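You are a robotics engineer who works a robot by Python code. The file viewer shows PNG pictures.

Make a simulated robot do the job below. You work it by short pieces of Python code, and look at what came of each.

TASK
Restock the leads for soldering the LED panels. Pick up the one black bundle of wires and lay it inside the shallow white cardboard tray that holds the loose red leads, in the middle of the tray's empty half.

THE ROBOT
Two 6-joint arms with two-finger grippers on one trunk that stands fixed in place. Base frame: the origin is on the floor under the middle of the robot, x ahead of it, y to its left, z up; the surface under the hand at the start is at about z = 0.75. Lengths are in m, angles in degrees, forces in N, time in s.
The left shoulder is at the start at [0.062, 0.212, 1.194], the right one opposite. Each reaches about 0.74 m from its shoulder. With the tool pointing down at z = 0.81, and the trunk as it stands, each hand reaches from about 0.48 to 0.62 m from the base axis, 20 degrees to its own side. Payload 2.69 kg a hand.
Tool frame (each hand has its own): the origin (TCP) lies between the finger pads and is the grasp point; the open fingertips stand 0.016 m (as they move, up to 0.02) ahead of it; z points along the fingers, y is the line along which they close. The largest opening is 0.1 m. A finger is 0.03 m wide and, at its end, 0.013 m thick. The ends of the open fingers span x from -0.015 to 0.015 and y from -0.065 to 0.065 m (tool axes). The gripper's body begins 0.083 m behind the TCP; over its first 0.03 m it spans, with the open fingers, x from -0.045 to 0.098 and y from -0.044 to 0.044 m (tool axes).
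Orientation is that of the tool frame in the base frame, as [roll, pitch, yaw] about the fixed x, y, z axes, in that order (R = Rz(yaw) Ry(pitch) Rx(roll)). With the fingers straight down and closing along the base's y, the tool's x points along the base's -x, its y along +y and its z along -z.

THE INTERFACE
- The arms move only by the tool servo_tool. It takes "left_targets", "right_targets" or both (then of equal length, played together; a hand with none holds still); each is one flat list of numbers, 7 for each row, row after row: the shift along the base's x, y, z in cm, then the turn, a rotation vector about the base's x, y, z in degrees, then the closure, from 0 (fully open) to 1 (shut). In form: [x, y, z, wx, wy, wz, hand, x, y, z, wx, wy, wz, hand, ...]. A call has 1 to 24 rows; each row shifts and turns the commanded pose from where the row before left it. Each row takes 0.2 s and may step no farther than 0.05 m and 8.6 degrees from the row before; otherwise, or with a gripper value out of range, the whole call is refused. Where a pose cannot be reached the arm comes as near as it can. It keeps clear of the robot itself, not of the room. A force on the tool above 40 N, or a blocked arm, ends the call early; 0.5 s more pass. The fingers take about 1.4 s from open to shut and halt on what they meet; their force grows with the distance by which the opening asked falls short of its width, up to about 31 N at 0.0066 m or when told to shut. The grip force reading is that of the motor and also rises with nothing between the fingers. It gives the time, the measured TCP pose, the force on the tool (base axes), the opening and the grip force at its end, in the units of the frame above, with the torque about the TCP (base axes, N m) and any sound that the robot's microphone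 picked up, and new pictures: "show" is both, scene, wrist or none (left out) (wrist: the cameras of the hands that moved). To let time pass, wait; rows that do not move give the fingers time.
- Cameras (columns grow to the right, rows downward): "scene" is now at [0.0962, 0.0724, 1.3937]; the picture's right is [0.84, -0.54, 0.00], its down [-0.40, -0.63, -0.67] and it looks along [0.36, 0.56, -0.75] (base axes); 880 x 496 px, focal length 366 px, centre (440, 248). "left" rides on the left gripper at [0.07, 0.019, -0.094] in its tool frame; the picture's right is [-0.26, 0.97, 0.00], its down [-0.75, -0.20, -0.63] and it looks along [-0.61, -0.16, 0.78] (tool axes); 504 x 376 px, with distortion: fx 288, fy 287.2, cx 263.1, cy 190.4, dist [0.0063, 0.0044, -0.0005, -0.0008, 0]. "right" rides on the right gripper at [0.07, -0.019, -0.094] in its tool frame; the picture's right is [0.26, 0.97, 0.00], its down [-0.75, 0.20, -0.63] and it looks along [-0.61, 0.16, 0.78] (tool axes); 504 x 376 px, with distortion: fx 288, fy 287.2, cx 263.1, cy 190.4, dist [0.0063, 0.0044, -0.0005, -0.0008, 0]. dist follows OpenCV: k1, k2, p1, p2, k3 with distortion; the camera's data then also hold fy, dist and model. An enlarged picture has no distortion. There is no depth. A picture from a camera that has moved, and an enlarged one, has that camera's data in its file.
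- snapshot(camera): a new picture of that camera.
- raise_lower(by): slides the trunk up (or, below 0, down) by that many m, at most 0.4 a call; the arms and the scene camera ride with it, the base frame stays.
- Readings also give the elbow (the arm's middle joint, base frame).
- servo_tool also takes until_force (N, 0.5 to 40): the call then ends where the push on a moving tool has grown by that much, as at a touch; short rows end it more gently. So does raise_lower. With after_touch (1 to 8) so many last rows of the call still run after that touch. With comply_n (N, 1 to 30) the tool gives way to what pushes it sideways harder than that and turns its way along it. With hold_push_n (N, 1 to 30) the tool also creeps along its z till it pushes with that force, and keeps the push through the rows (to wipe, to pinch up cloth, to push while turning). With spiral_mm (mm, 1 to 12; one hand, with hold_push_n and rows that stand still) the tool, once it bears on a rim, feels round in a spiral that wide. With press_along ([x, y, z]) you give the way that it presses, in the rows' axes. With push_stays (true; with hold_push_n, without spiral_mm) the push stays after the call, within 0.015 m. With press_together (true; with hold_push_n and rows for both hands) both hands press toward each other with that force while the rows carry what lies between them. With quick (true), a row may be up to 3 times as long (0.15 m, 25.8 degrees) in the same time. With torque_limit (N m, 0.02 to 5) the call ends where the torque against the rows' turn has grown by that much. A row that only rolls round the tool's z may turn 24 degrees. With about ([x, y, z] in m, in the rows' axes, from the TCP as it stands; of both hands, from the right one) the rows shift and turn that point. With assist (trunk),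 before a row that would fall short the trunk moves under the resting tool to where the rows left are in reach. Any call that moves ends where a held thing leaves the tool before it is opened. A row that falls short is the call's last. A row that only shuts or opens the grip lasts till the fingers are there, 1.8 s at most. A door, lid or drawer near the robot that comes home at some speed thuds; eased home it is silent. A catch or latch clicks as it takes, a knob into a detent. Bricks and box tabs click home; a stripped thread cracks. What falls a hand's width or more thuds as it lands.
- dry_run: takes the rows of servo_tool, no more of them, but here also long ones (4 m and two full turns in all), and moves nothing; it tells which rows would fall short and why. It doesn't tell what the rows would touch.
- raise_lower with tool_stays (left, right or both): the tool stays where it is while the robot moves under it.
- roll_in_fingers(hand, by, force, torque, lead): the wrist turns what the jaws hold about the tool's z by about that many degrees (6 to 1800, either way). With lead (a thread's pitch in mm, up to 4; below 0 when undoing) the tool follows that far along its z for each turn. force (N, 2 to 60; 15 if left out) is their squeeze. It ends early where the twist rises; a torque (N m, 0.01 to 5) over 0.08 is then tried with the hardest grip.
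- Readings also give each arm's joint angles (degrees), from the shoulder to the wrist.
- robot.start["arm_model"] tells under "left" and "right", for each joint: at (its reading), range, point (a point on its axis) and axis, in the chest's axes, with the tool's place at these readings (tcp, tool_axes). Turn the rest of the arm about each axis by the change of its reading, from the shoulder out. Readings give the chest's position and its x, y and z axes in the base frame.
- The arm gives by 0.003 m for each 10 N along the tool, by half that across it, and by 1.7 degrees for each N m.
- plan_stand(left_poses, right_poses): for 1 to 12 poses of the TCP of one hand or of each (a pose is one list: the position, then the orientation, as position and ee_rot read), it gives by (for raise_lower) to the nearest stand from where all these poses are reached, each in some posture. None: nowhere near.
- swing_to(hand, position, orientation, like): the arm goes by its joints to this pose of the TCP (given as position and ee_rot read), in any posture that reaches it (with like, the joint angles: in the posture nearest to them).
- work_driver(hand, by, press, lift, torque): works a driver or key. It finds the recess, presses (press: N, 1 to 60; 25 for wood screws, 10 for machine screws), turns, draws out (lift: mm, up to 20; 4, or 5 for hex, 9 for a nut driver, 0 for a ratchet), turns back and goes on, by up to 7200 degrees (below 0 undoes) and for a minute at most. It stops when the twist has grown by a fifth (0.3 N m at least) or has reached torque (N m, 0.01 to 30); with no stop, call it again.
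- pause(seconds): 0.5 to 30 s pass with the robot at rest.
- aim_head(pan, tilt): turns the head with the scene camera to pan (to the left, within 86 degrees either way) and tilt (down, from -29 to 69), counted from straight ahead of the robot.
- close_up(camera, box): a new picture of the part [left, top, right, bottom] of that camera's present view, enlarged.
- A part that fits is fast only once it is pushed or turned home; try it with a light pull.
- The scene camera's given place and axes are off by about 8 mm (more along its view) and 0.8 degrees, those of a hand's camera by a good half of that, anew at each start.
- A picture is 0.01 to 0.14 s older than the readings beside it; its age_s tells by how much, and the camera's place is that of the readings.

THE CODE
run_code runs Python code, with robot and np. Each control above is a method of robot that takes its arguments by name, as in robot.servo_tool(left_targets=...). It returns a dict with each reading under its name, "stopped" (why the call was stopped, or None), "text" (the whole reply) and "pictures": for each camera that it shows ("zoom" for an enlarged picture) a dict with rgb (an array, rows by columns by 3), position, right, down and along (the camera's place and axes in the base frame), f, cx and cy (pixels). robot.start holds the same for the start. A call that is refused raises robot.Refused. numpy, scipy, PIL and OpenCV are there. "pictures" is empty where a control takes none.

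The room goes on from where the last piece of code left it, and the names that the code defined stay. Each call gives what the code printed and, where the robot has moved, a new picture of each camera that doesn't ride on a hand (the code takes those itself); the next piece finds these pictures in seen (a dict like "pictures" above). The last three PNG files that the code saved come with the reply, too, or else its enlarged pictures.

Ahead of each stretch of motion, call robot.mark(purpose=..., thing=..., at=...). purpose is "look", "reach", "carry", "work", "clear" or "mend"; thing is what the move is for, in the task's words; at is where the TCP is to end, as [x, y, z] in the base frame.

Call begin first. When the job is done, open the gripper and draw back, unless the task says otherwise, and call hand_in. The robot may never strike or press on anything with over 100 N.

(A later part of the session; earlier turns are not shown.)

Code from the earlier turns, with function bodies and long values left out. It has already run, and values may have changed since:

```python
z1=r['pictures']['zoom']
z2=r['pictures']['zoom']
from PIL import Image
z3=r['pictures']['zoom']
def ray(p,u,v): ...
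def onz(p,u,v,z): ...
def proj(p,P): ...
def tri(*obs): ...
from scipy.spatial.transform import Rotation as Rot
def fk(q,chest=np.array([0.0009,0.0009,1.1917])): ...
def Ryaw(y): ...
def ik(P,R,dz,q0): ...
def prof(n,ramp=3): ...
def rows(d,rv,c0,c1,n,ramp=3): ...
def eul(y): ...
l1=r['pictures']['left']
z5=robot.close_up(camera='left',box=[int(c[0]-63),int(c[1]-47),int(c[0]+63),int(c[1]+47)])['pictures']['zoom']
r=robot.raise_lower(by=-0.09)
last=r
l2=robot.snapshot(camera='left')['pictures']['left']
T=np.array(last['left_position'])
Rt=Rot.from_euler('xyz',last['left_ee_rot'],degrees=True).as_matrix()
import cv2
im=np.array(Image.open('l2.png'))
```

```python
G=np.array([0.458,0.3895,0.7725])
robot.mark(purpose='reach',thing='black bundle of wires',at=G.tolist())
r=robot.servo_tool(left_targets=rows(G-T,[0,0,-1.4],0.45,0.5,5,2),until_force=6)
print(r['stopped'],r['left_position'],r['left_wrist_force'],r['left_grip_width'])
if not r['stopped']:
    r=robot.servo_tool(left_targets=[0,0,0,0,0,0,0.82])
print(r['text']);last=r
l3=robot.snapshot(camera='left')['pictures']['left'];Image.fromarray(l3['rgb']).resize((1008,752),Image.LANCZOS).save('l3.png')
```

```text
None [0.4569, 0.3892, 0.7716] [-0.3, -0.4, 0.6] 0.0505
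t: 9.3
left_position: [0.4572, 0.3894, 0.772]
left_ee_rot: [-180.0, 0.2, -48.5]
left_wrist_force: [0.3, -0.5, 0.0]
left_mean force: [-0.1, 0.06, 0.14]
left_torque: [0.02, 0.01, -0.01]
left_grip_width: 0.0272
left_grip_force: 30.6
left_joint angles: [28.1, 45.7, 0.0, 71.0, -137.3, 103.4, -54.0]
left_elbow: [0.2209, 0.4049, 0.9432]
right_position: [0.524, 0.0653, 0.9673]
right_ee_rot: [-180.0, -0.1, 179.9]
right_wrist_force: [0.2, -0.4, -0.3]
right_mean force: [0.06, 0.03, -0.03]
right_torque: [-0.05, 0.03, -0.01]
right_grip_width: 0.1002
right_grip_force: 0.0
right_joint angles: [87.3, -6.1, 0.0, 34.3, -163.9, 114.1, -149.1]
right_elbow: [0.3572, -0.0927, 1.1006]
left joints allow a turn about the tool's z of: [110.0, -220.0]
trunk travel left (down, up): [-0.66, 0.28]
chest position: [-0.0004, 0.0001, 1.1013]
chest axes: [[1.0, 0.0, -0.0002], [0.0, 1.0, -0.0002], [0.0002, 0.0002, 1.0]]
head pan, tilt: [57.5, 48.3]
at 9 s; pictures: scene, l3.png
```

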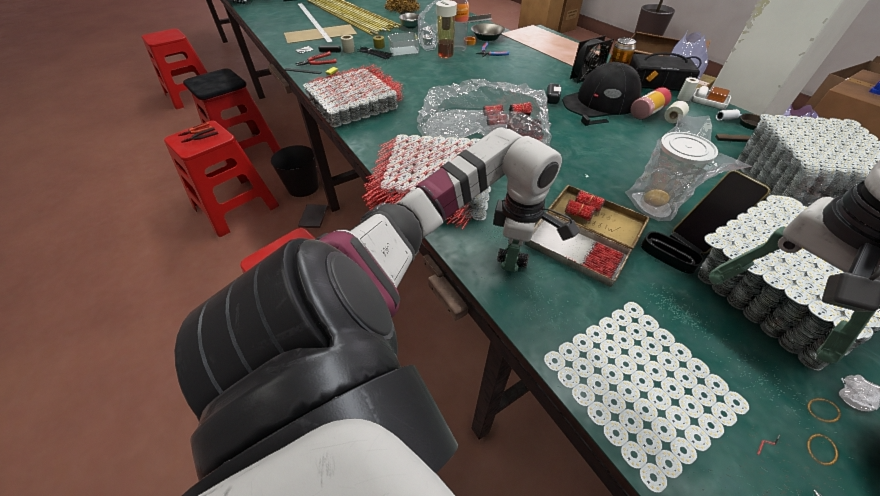

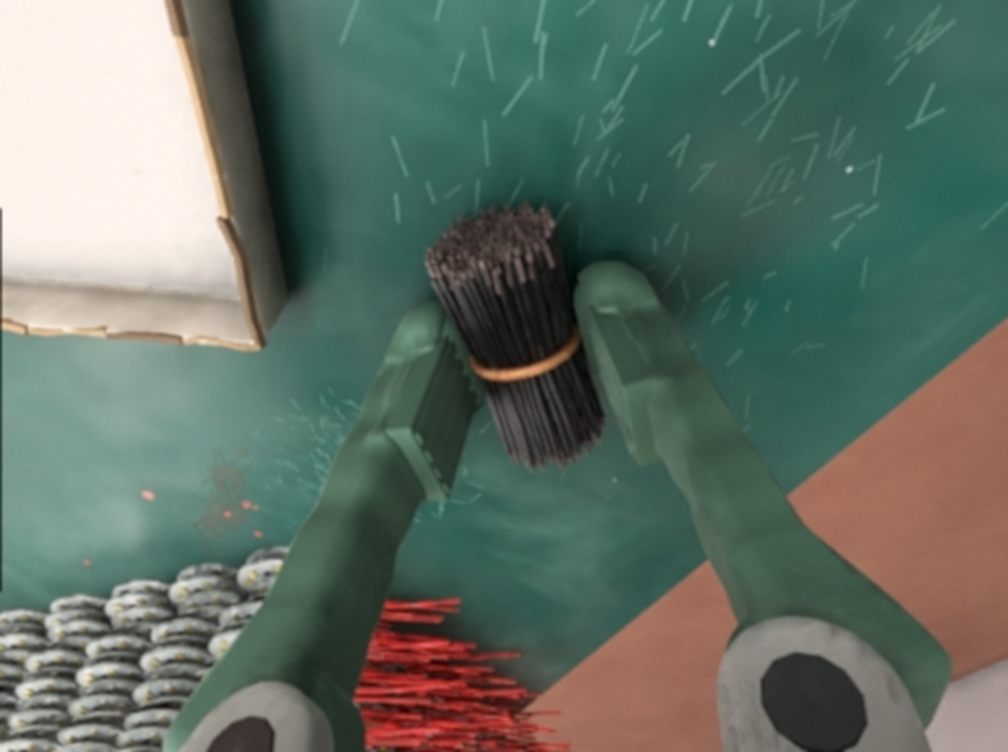

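```python
T=np.array(last['left_position']);H=np.array([0.571,0.383,0.84])
n=10;s=np.r_[0,np.cumsum(prof(n,2))]
c1=T+[0,0,0.06];c2=np.array([T[0]+0.02,T[1],0.84])
pts=np.array([(1-t)**3*T+3*(1-t)**2*t*c1+3*(1-t)*t*t*c2+t**3*H for t in s])
fr=(pts[:,0]-T[0])/(H[0]-T[0])
rw=[]
for i in range(n): rw+=[*((pts[i+1]-pts[i])*100),0,0,-21.0*(fr[i+1]-fr[i]),0.82]
rw=[float(x) for x in rw]
d=robot.dry_run(left_targets=rw)['text'];print(d,pts)
if d.startswith('every'):
    robot.mark(purpose='carry',thing='black bundle of wires',at=[0.571,0.383,0.774])
    r=robot.servo_tool(left_targets=rw,show='wrist');print(r['text']);last=r
    l4=r['pictures']['left'];Image.fromarray(l4['rgb']).resize((1008,752),Image.LANCZOS).save('l4.png')
```

```text
every row is in reach [[0.4572 0.3894 0.772 ]
 [0.4574 0.3894 0.7815]
 [0.4591 0.3894 0.7979]
 [0.463  0.3893 0.8109]
 [0.4694 0.389  0.821 ]
 [0.4789 0.3886 0.8285]
 [0.4919 0.3879 0.8338]
 [0.5088 0.387  0.8372]
 [0.53   0.3857 0.8391]
 [0.556  0.384  0.8399]
 [0.571  0.383  0.84  ]]
t: 11.8
left_position: [0.5719, 0.384, 0.8402]
left_ee_rot: [-180.0, -0.2, -69.6]
left_wrist_force: [0.3, 0.4, -0.4]
left_torque: [0.02, 0.0, -0.01]
left_grip_width: 0.0272
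left_grip_force: 30.4
left_joint angles: [62.4, 40.0, 0.0, 24.5, -153.4, 94.8, -89.7]
left_elbow: [0.3303, 0.3461, 1.0506]
right_position: [0.524, 0.065, 0.9672]
right_ee_rot: [-180.0, -0.1, 179.9]
right_wrist_force: [-0.1, -0.4, -0.4]
right_torque: [-0.01, -0.01, 0.01]
right_grip_width: 0.1002
right_grip_force: 0.1
right_joint angles: [87.3, -6.2, 0.0, 34.4, -163.9, 114.1, -149.1]
right_elbow: [0.3572, -0.0927, 1.1006]
left joints allow a turn about the tool's z of: [80.0, -260.0]
trunk travel left (down, up): [-0.66, 0.28]
chest position: [-0.0004, -0.0002, 1.1013]
chest axes: [[1.0, -0.0003, -0.0003], [0.0003, 1.0, 0.0], [0.0003, 0.0, 1.0]]
head pan, tilt: [57.5, 48.3]
at 12 s; pictures: scene, l4.png
```

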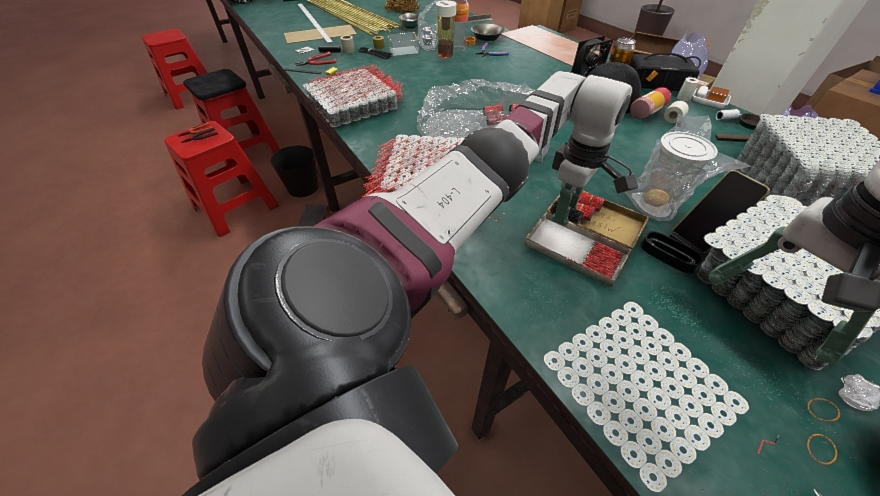

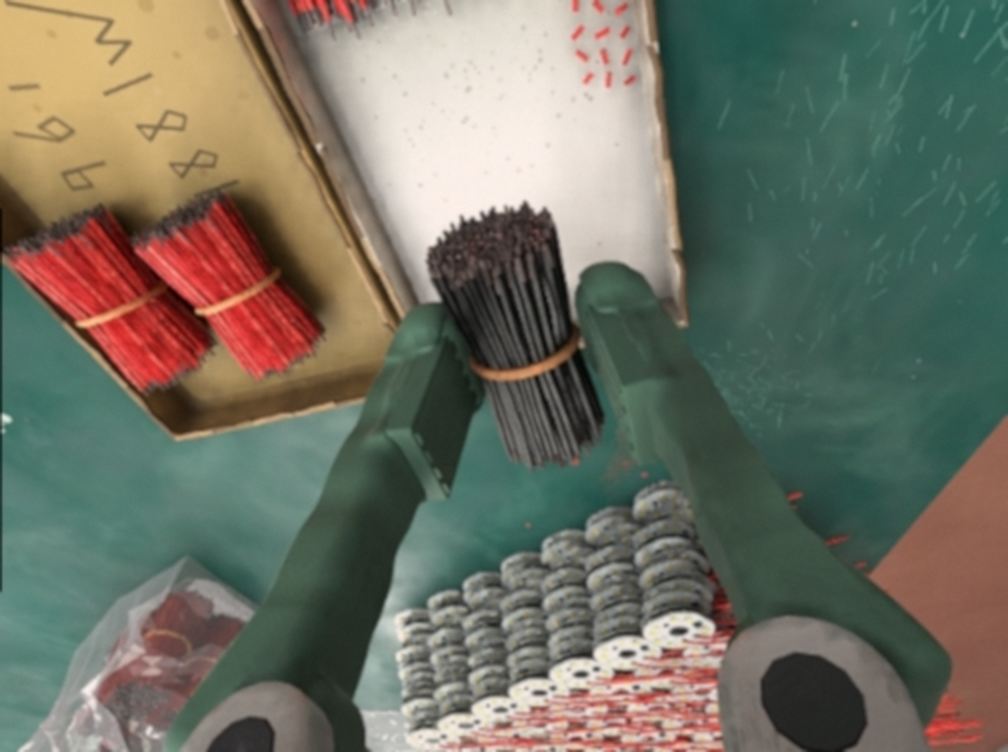

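```python
T=np.array(last['left_position']);Rt=Rot.from_euler('xyz',last['left_ee_rot'],degrees=True).as_matrix()
print(tri((l4,687/2,326/2),(l2,323/2,272/2),(l3,262/2,350/2)))
for n,uv,z in (('A',(687,326),.768),('near',(652,0),.768),('far',(243,0),.768),('far2',(398,312),.768),('reds',(380,18),.753),('reds2',(450,12),.753)):
    P=onz(l4,uv[0]/2,uv[1]/2,z);print(n,P,(P-T)@Rt)
for uv in ((470,362),(580,335)): print((onz(l4,uv[0]/2,uv[1]/2,T[2]-0.008)-T)@Rt)
```

```text
(array([0.5109, 0.42  , 0.7598]), [np.float64(0.0006774746401157485), np.float64(0.0014095313471540387), np.float64(0.0007554774978964069)])
A [0.5143 0.4156 0.768 ] [-0.0499  0.043   0.072 ]
near [0.5484 0.3233 0.768 ] [0.0485 0.0432 0.0724]
far [0.6478 0.3327 0.768 ] [ 0.0742 -0.0532  0.0725]
far2 [0.6141 0.4194 0.768 ] [-0.0187 -0.0519  0.0721]
reds [0.6178 0.3354 0.753 ] [ 0.0612 -0.0261  0.0874]
reds2 [0.599  0.3322 0.753 ] [ 0.0577 -0.0073  0.0874]
[-0.0005 -0.0147  0.008 ]
[0.0003 0.0107 0.008 ]
at 12 s; pictures: none, as the robot has not moved
```

```python
D=np.array([0.5735,0.3843,0.771])
robot.mark(purpose='carry',thing='black bundle of wires',at=[0.5735,0.3843,0.773])
r=robot.raise_lower(by=-0.05);print(r['stopped'],r['left_position'],r['left_wrist_force'],r['left_joint angles'])
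T=np.array(r['left_position'])
rw=rows(D-T,[0,0,0],0.82,0.82,7,1)
d=robot.dry_run(left_targets=rw)['text'];print(d)
if d.startswith('every') and not r['stopped']:
    r=robot.servo_tool(left_targets=rw,until_force=2.5)
print(r['text']);last=r
l5=robot.snapshot(camera='left')['pictures']['left'];Image.fromarray(l5['rgb']).resize((1008,752),Image.LANCZOS).save('l5.png')
z6=robot.close_up(camera='scene',box=[505,170,675,266])['pictures']['zoom'];Image.fromarray(z6['rgb']).save('z6.png')
```

```text
None [0.5735, 0.3832, 0.7905] [1.1, -0.1, 0.0] [62.7, 39.9, 0.0, 24.1, -153.5, 94.7, -89.6]
every row is in reach
t: 14.9
left_position: [0.5727, 0.3838, 0.7749]
left_ee_rot: [180.0, -0.2, -69.5]
left_wrist_force: [-0.1, -0.5, -1.0]
left_torque: [-0.04, 0.0, 0.03]
left_grip_width: 0.0272
left_grip_force: 30.3
left_joint angles: [62.4, 39.3, 0.0, 21.2, -153.7, 91.6, -90.5]
left_elbow: [0.3356, 0.3432, 0.9979]
right_position: [0.5228, 0.0643, 0.9164]
right_ee_rot: [-180.0, -0.1, 179.9]
right_wrist_force: [-0.7, 0.5, -0.2]
right_torque: [0.03, 0.02, 0.01]
right_grip_width: 0.1002
right_grip_force: 0.0
right_joint angles: [87.5, -6.1, 0.0, 33.9, -163.8, 113.8, -149.2]
right_elbow: [0.3548, -0.0932, 1.0524]
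left joints allow a turn about the tool's z of: [80.0, -260.0]
trunk travel left (down, up): [-0.61, 0.33]
chest position: [-0.0011, 0.0015, 1.052]
chest axes: [[1.0, 0.0, -0.0002], [0.0, 1.0, -0.0002], [0.0002, 0.0002, 1.0]]
head pan, tilt: [57.5, 48.3]
stopped in row 7 (left hand): the force on the tool changed by as much as was asked; the commanded pose now lies on the row's line, as far along as the tool got
at 15 s; pictures: scene, l5.png, z6.png
```

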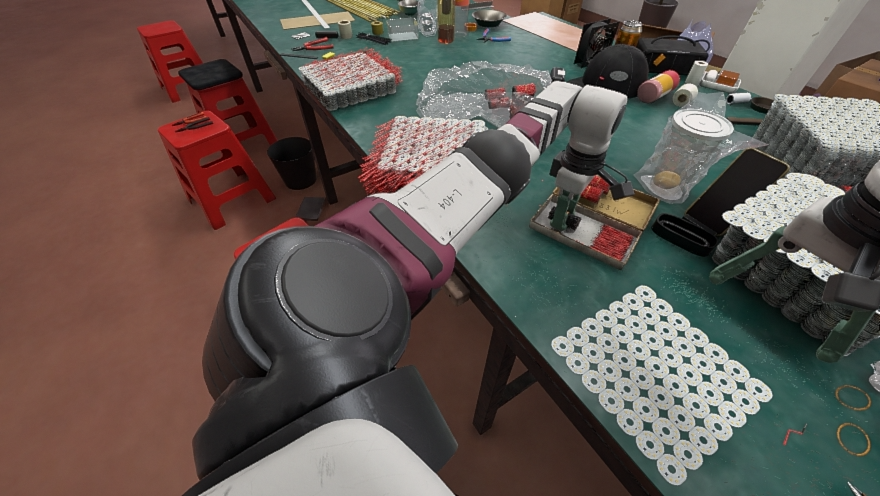

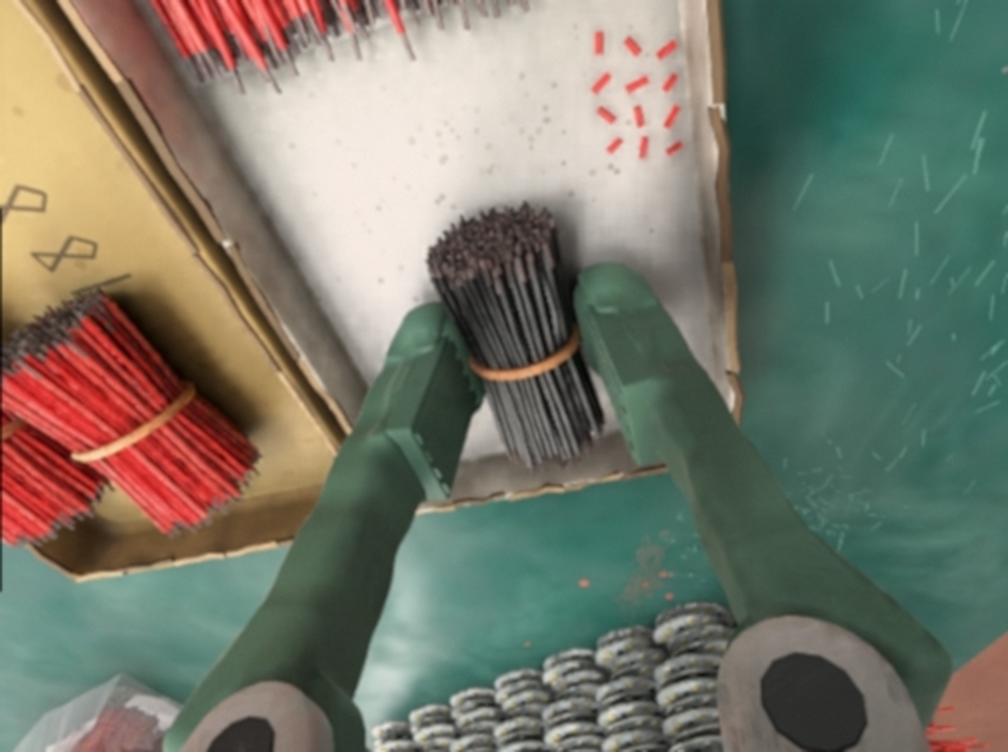

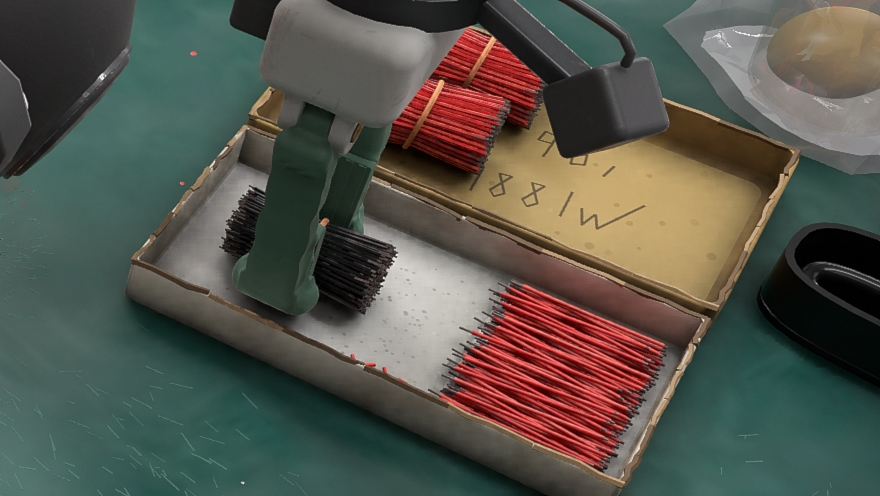

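```python
T=np.array(last['left_position'])
rw=[0,0,0,0,0,0,0.55]+rows([0,0,0.105],[0,0,0],0.55,0.55,7,3)
d=robot.dry_run(left_targets=rw)['text'];print(d)
if d.startswith('every'):
    robot.mark(purpose='clear',thing='black bundle of wires',at=(T+[0,0,0.105]).tolist())
    r=robot.servo_tool(left_targets=rw,show='wrist');print(r['text']);last=r
    l6=r['pictures']['left'];Image.fromarray(l6['rgb']).resize((1008,752),Image.LANCZOS).save('l6.png')
    z7=robot.close_up(camera='scene',box=[505,175,675,271])['pictures']['zoom'];Image.fromarray(z7['rgb']).save('z7.png')
```

```text
every row is in reach
t: 17.5
left_position: [0.5729, 0.3848, 0.8807]
left_ee_rot: [180.0, -0.2, -69.5]
left_wrist_force: [-0.6, 1.4, 0.8]
left_torque: [0.02, 0.02, -0.01]
left_grip_width: 0.045
left_grip_force: 0.1
left_joint angles: [69.4, 43.8, 0.0, 29.6, -154.1, 107.2, -88.7]
left_elbow: [0.3387, 0.3517, 1.0416]
right_position: [0.5229, 0.0641, 0.9165]
right_ee_rot: [-180.0, -0.1, 179.9]
right_wrist_force: [-0.2, 0.2, -0.2]
right_torque: [0.01, 0.0, -0.01]
right_grip_width: 0.1002
right_grip_force: 0.0
right_joint angles: [87.5, -6.1, 0.0, 33.9, -163.8, 113.8, -149.2]
right_elbow: [0.3548, -0.0932, 1.0524]
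left joints allow a turn about the tool's z of: [80.0, -260.0]
trunk travel left (down, up): [-0.61, 0.33]
chest position: [-0.0011, 0.0014, 1.052]
chest axes: [[1.0, 0.0, -0.0002], [0.0, 1.0, -0.0001], [0.0002, 0.0001, 1.0]]
head pan, tilt: [57.5, 48.3]
at 17 s; pictures: scene, l6.png, z7.png
```

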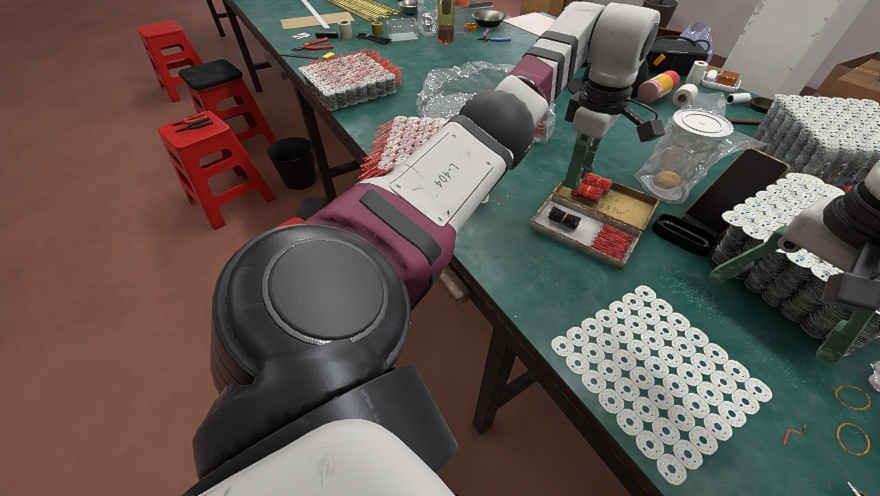

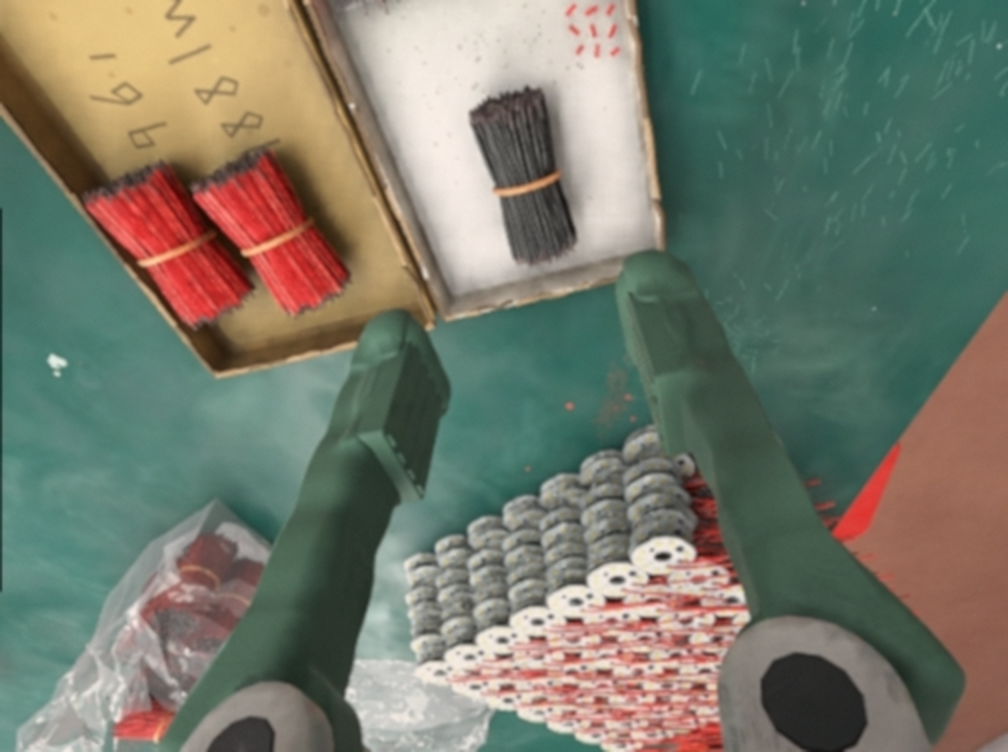

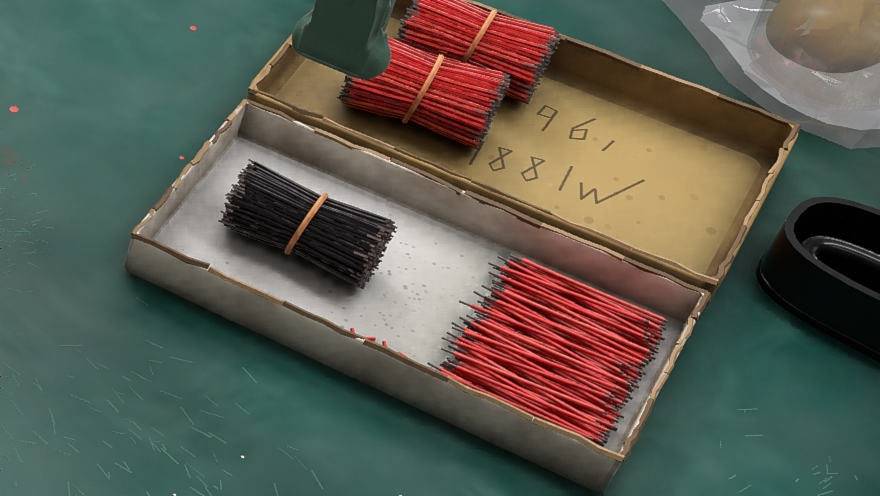

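Request:
hand_in()

```text
Handed in.
```

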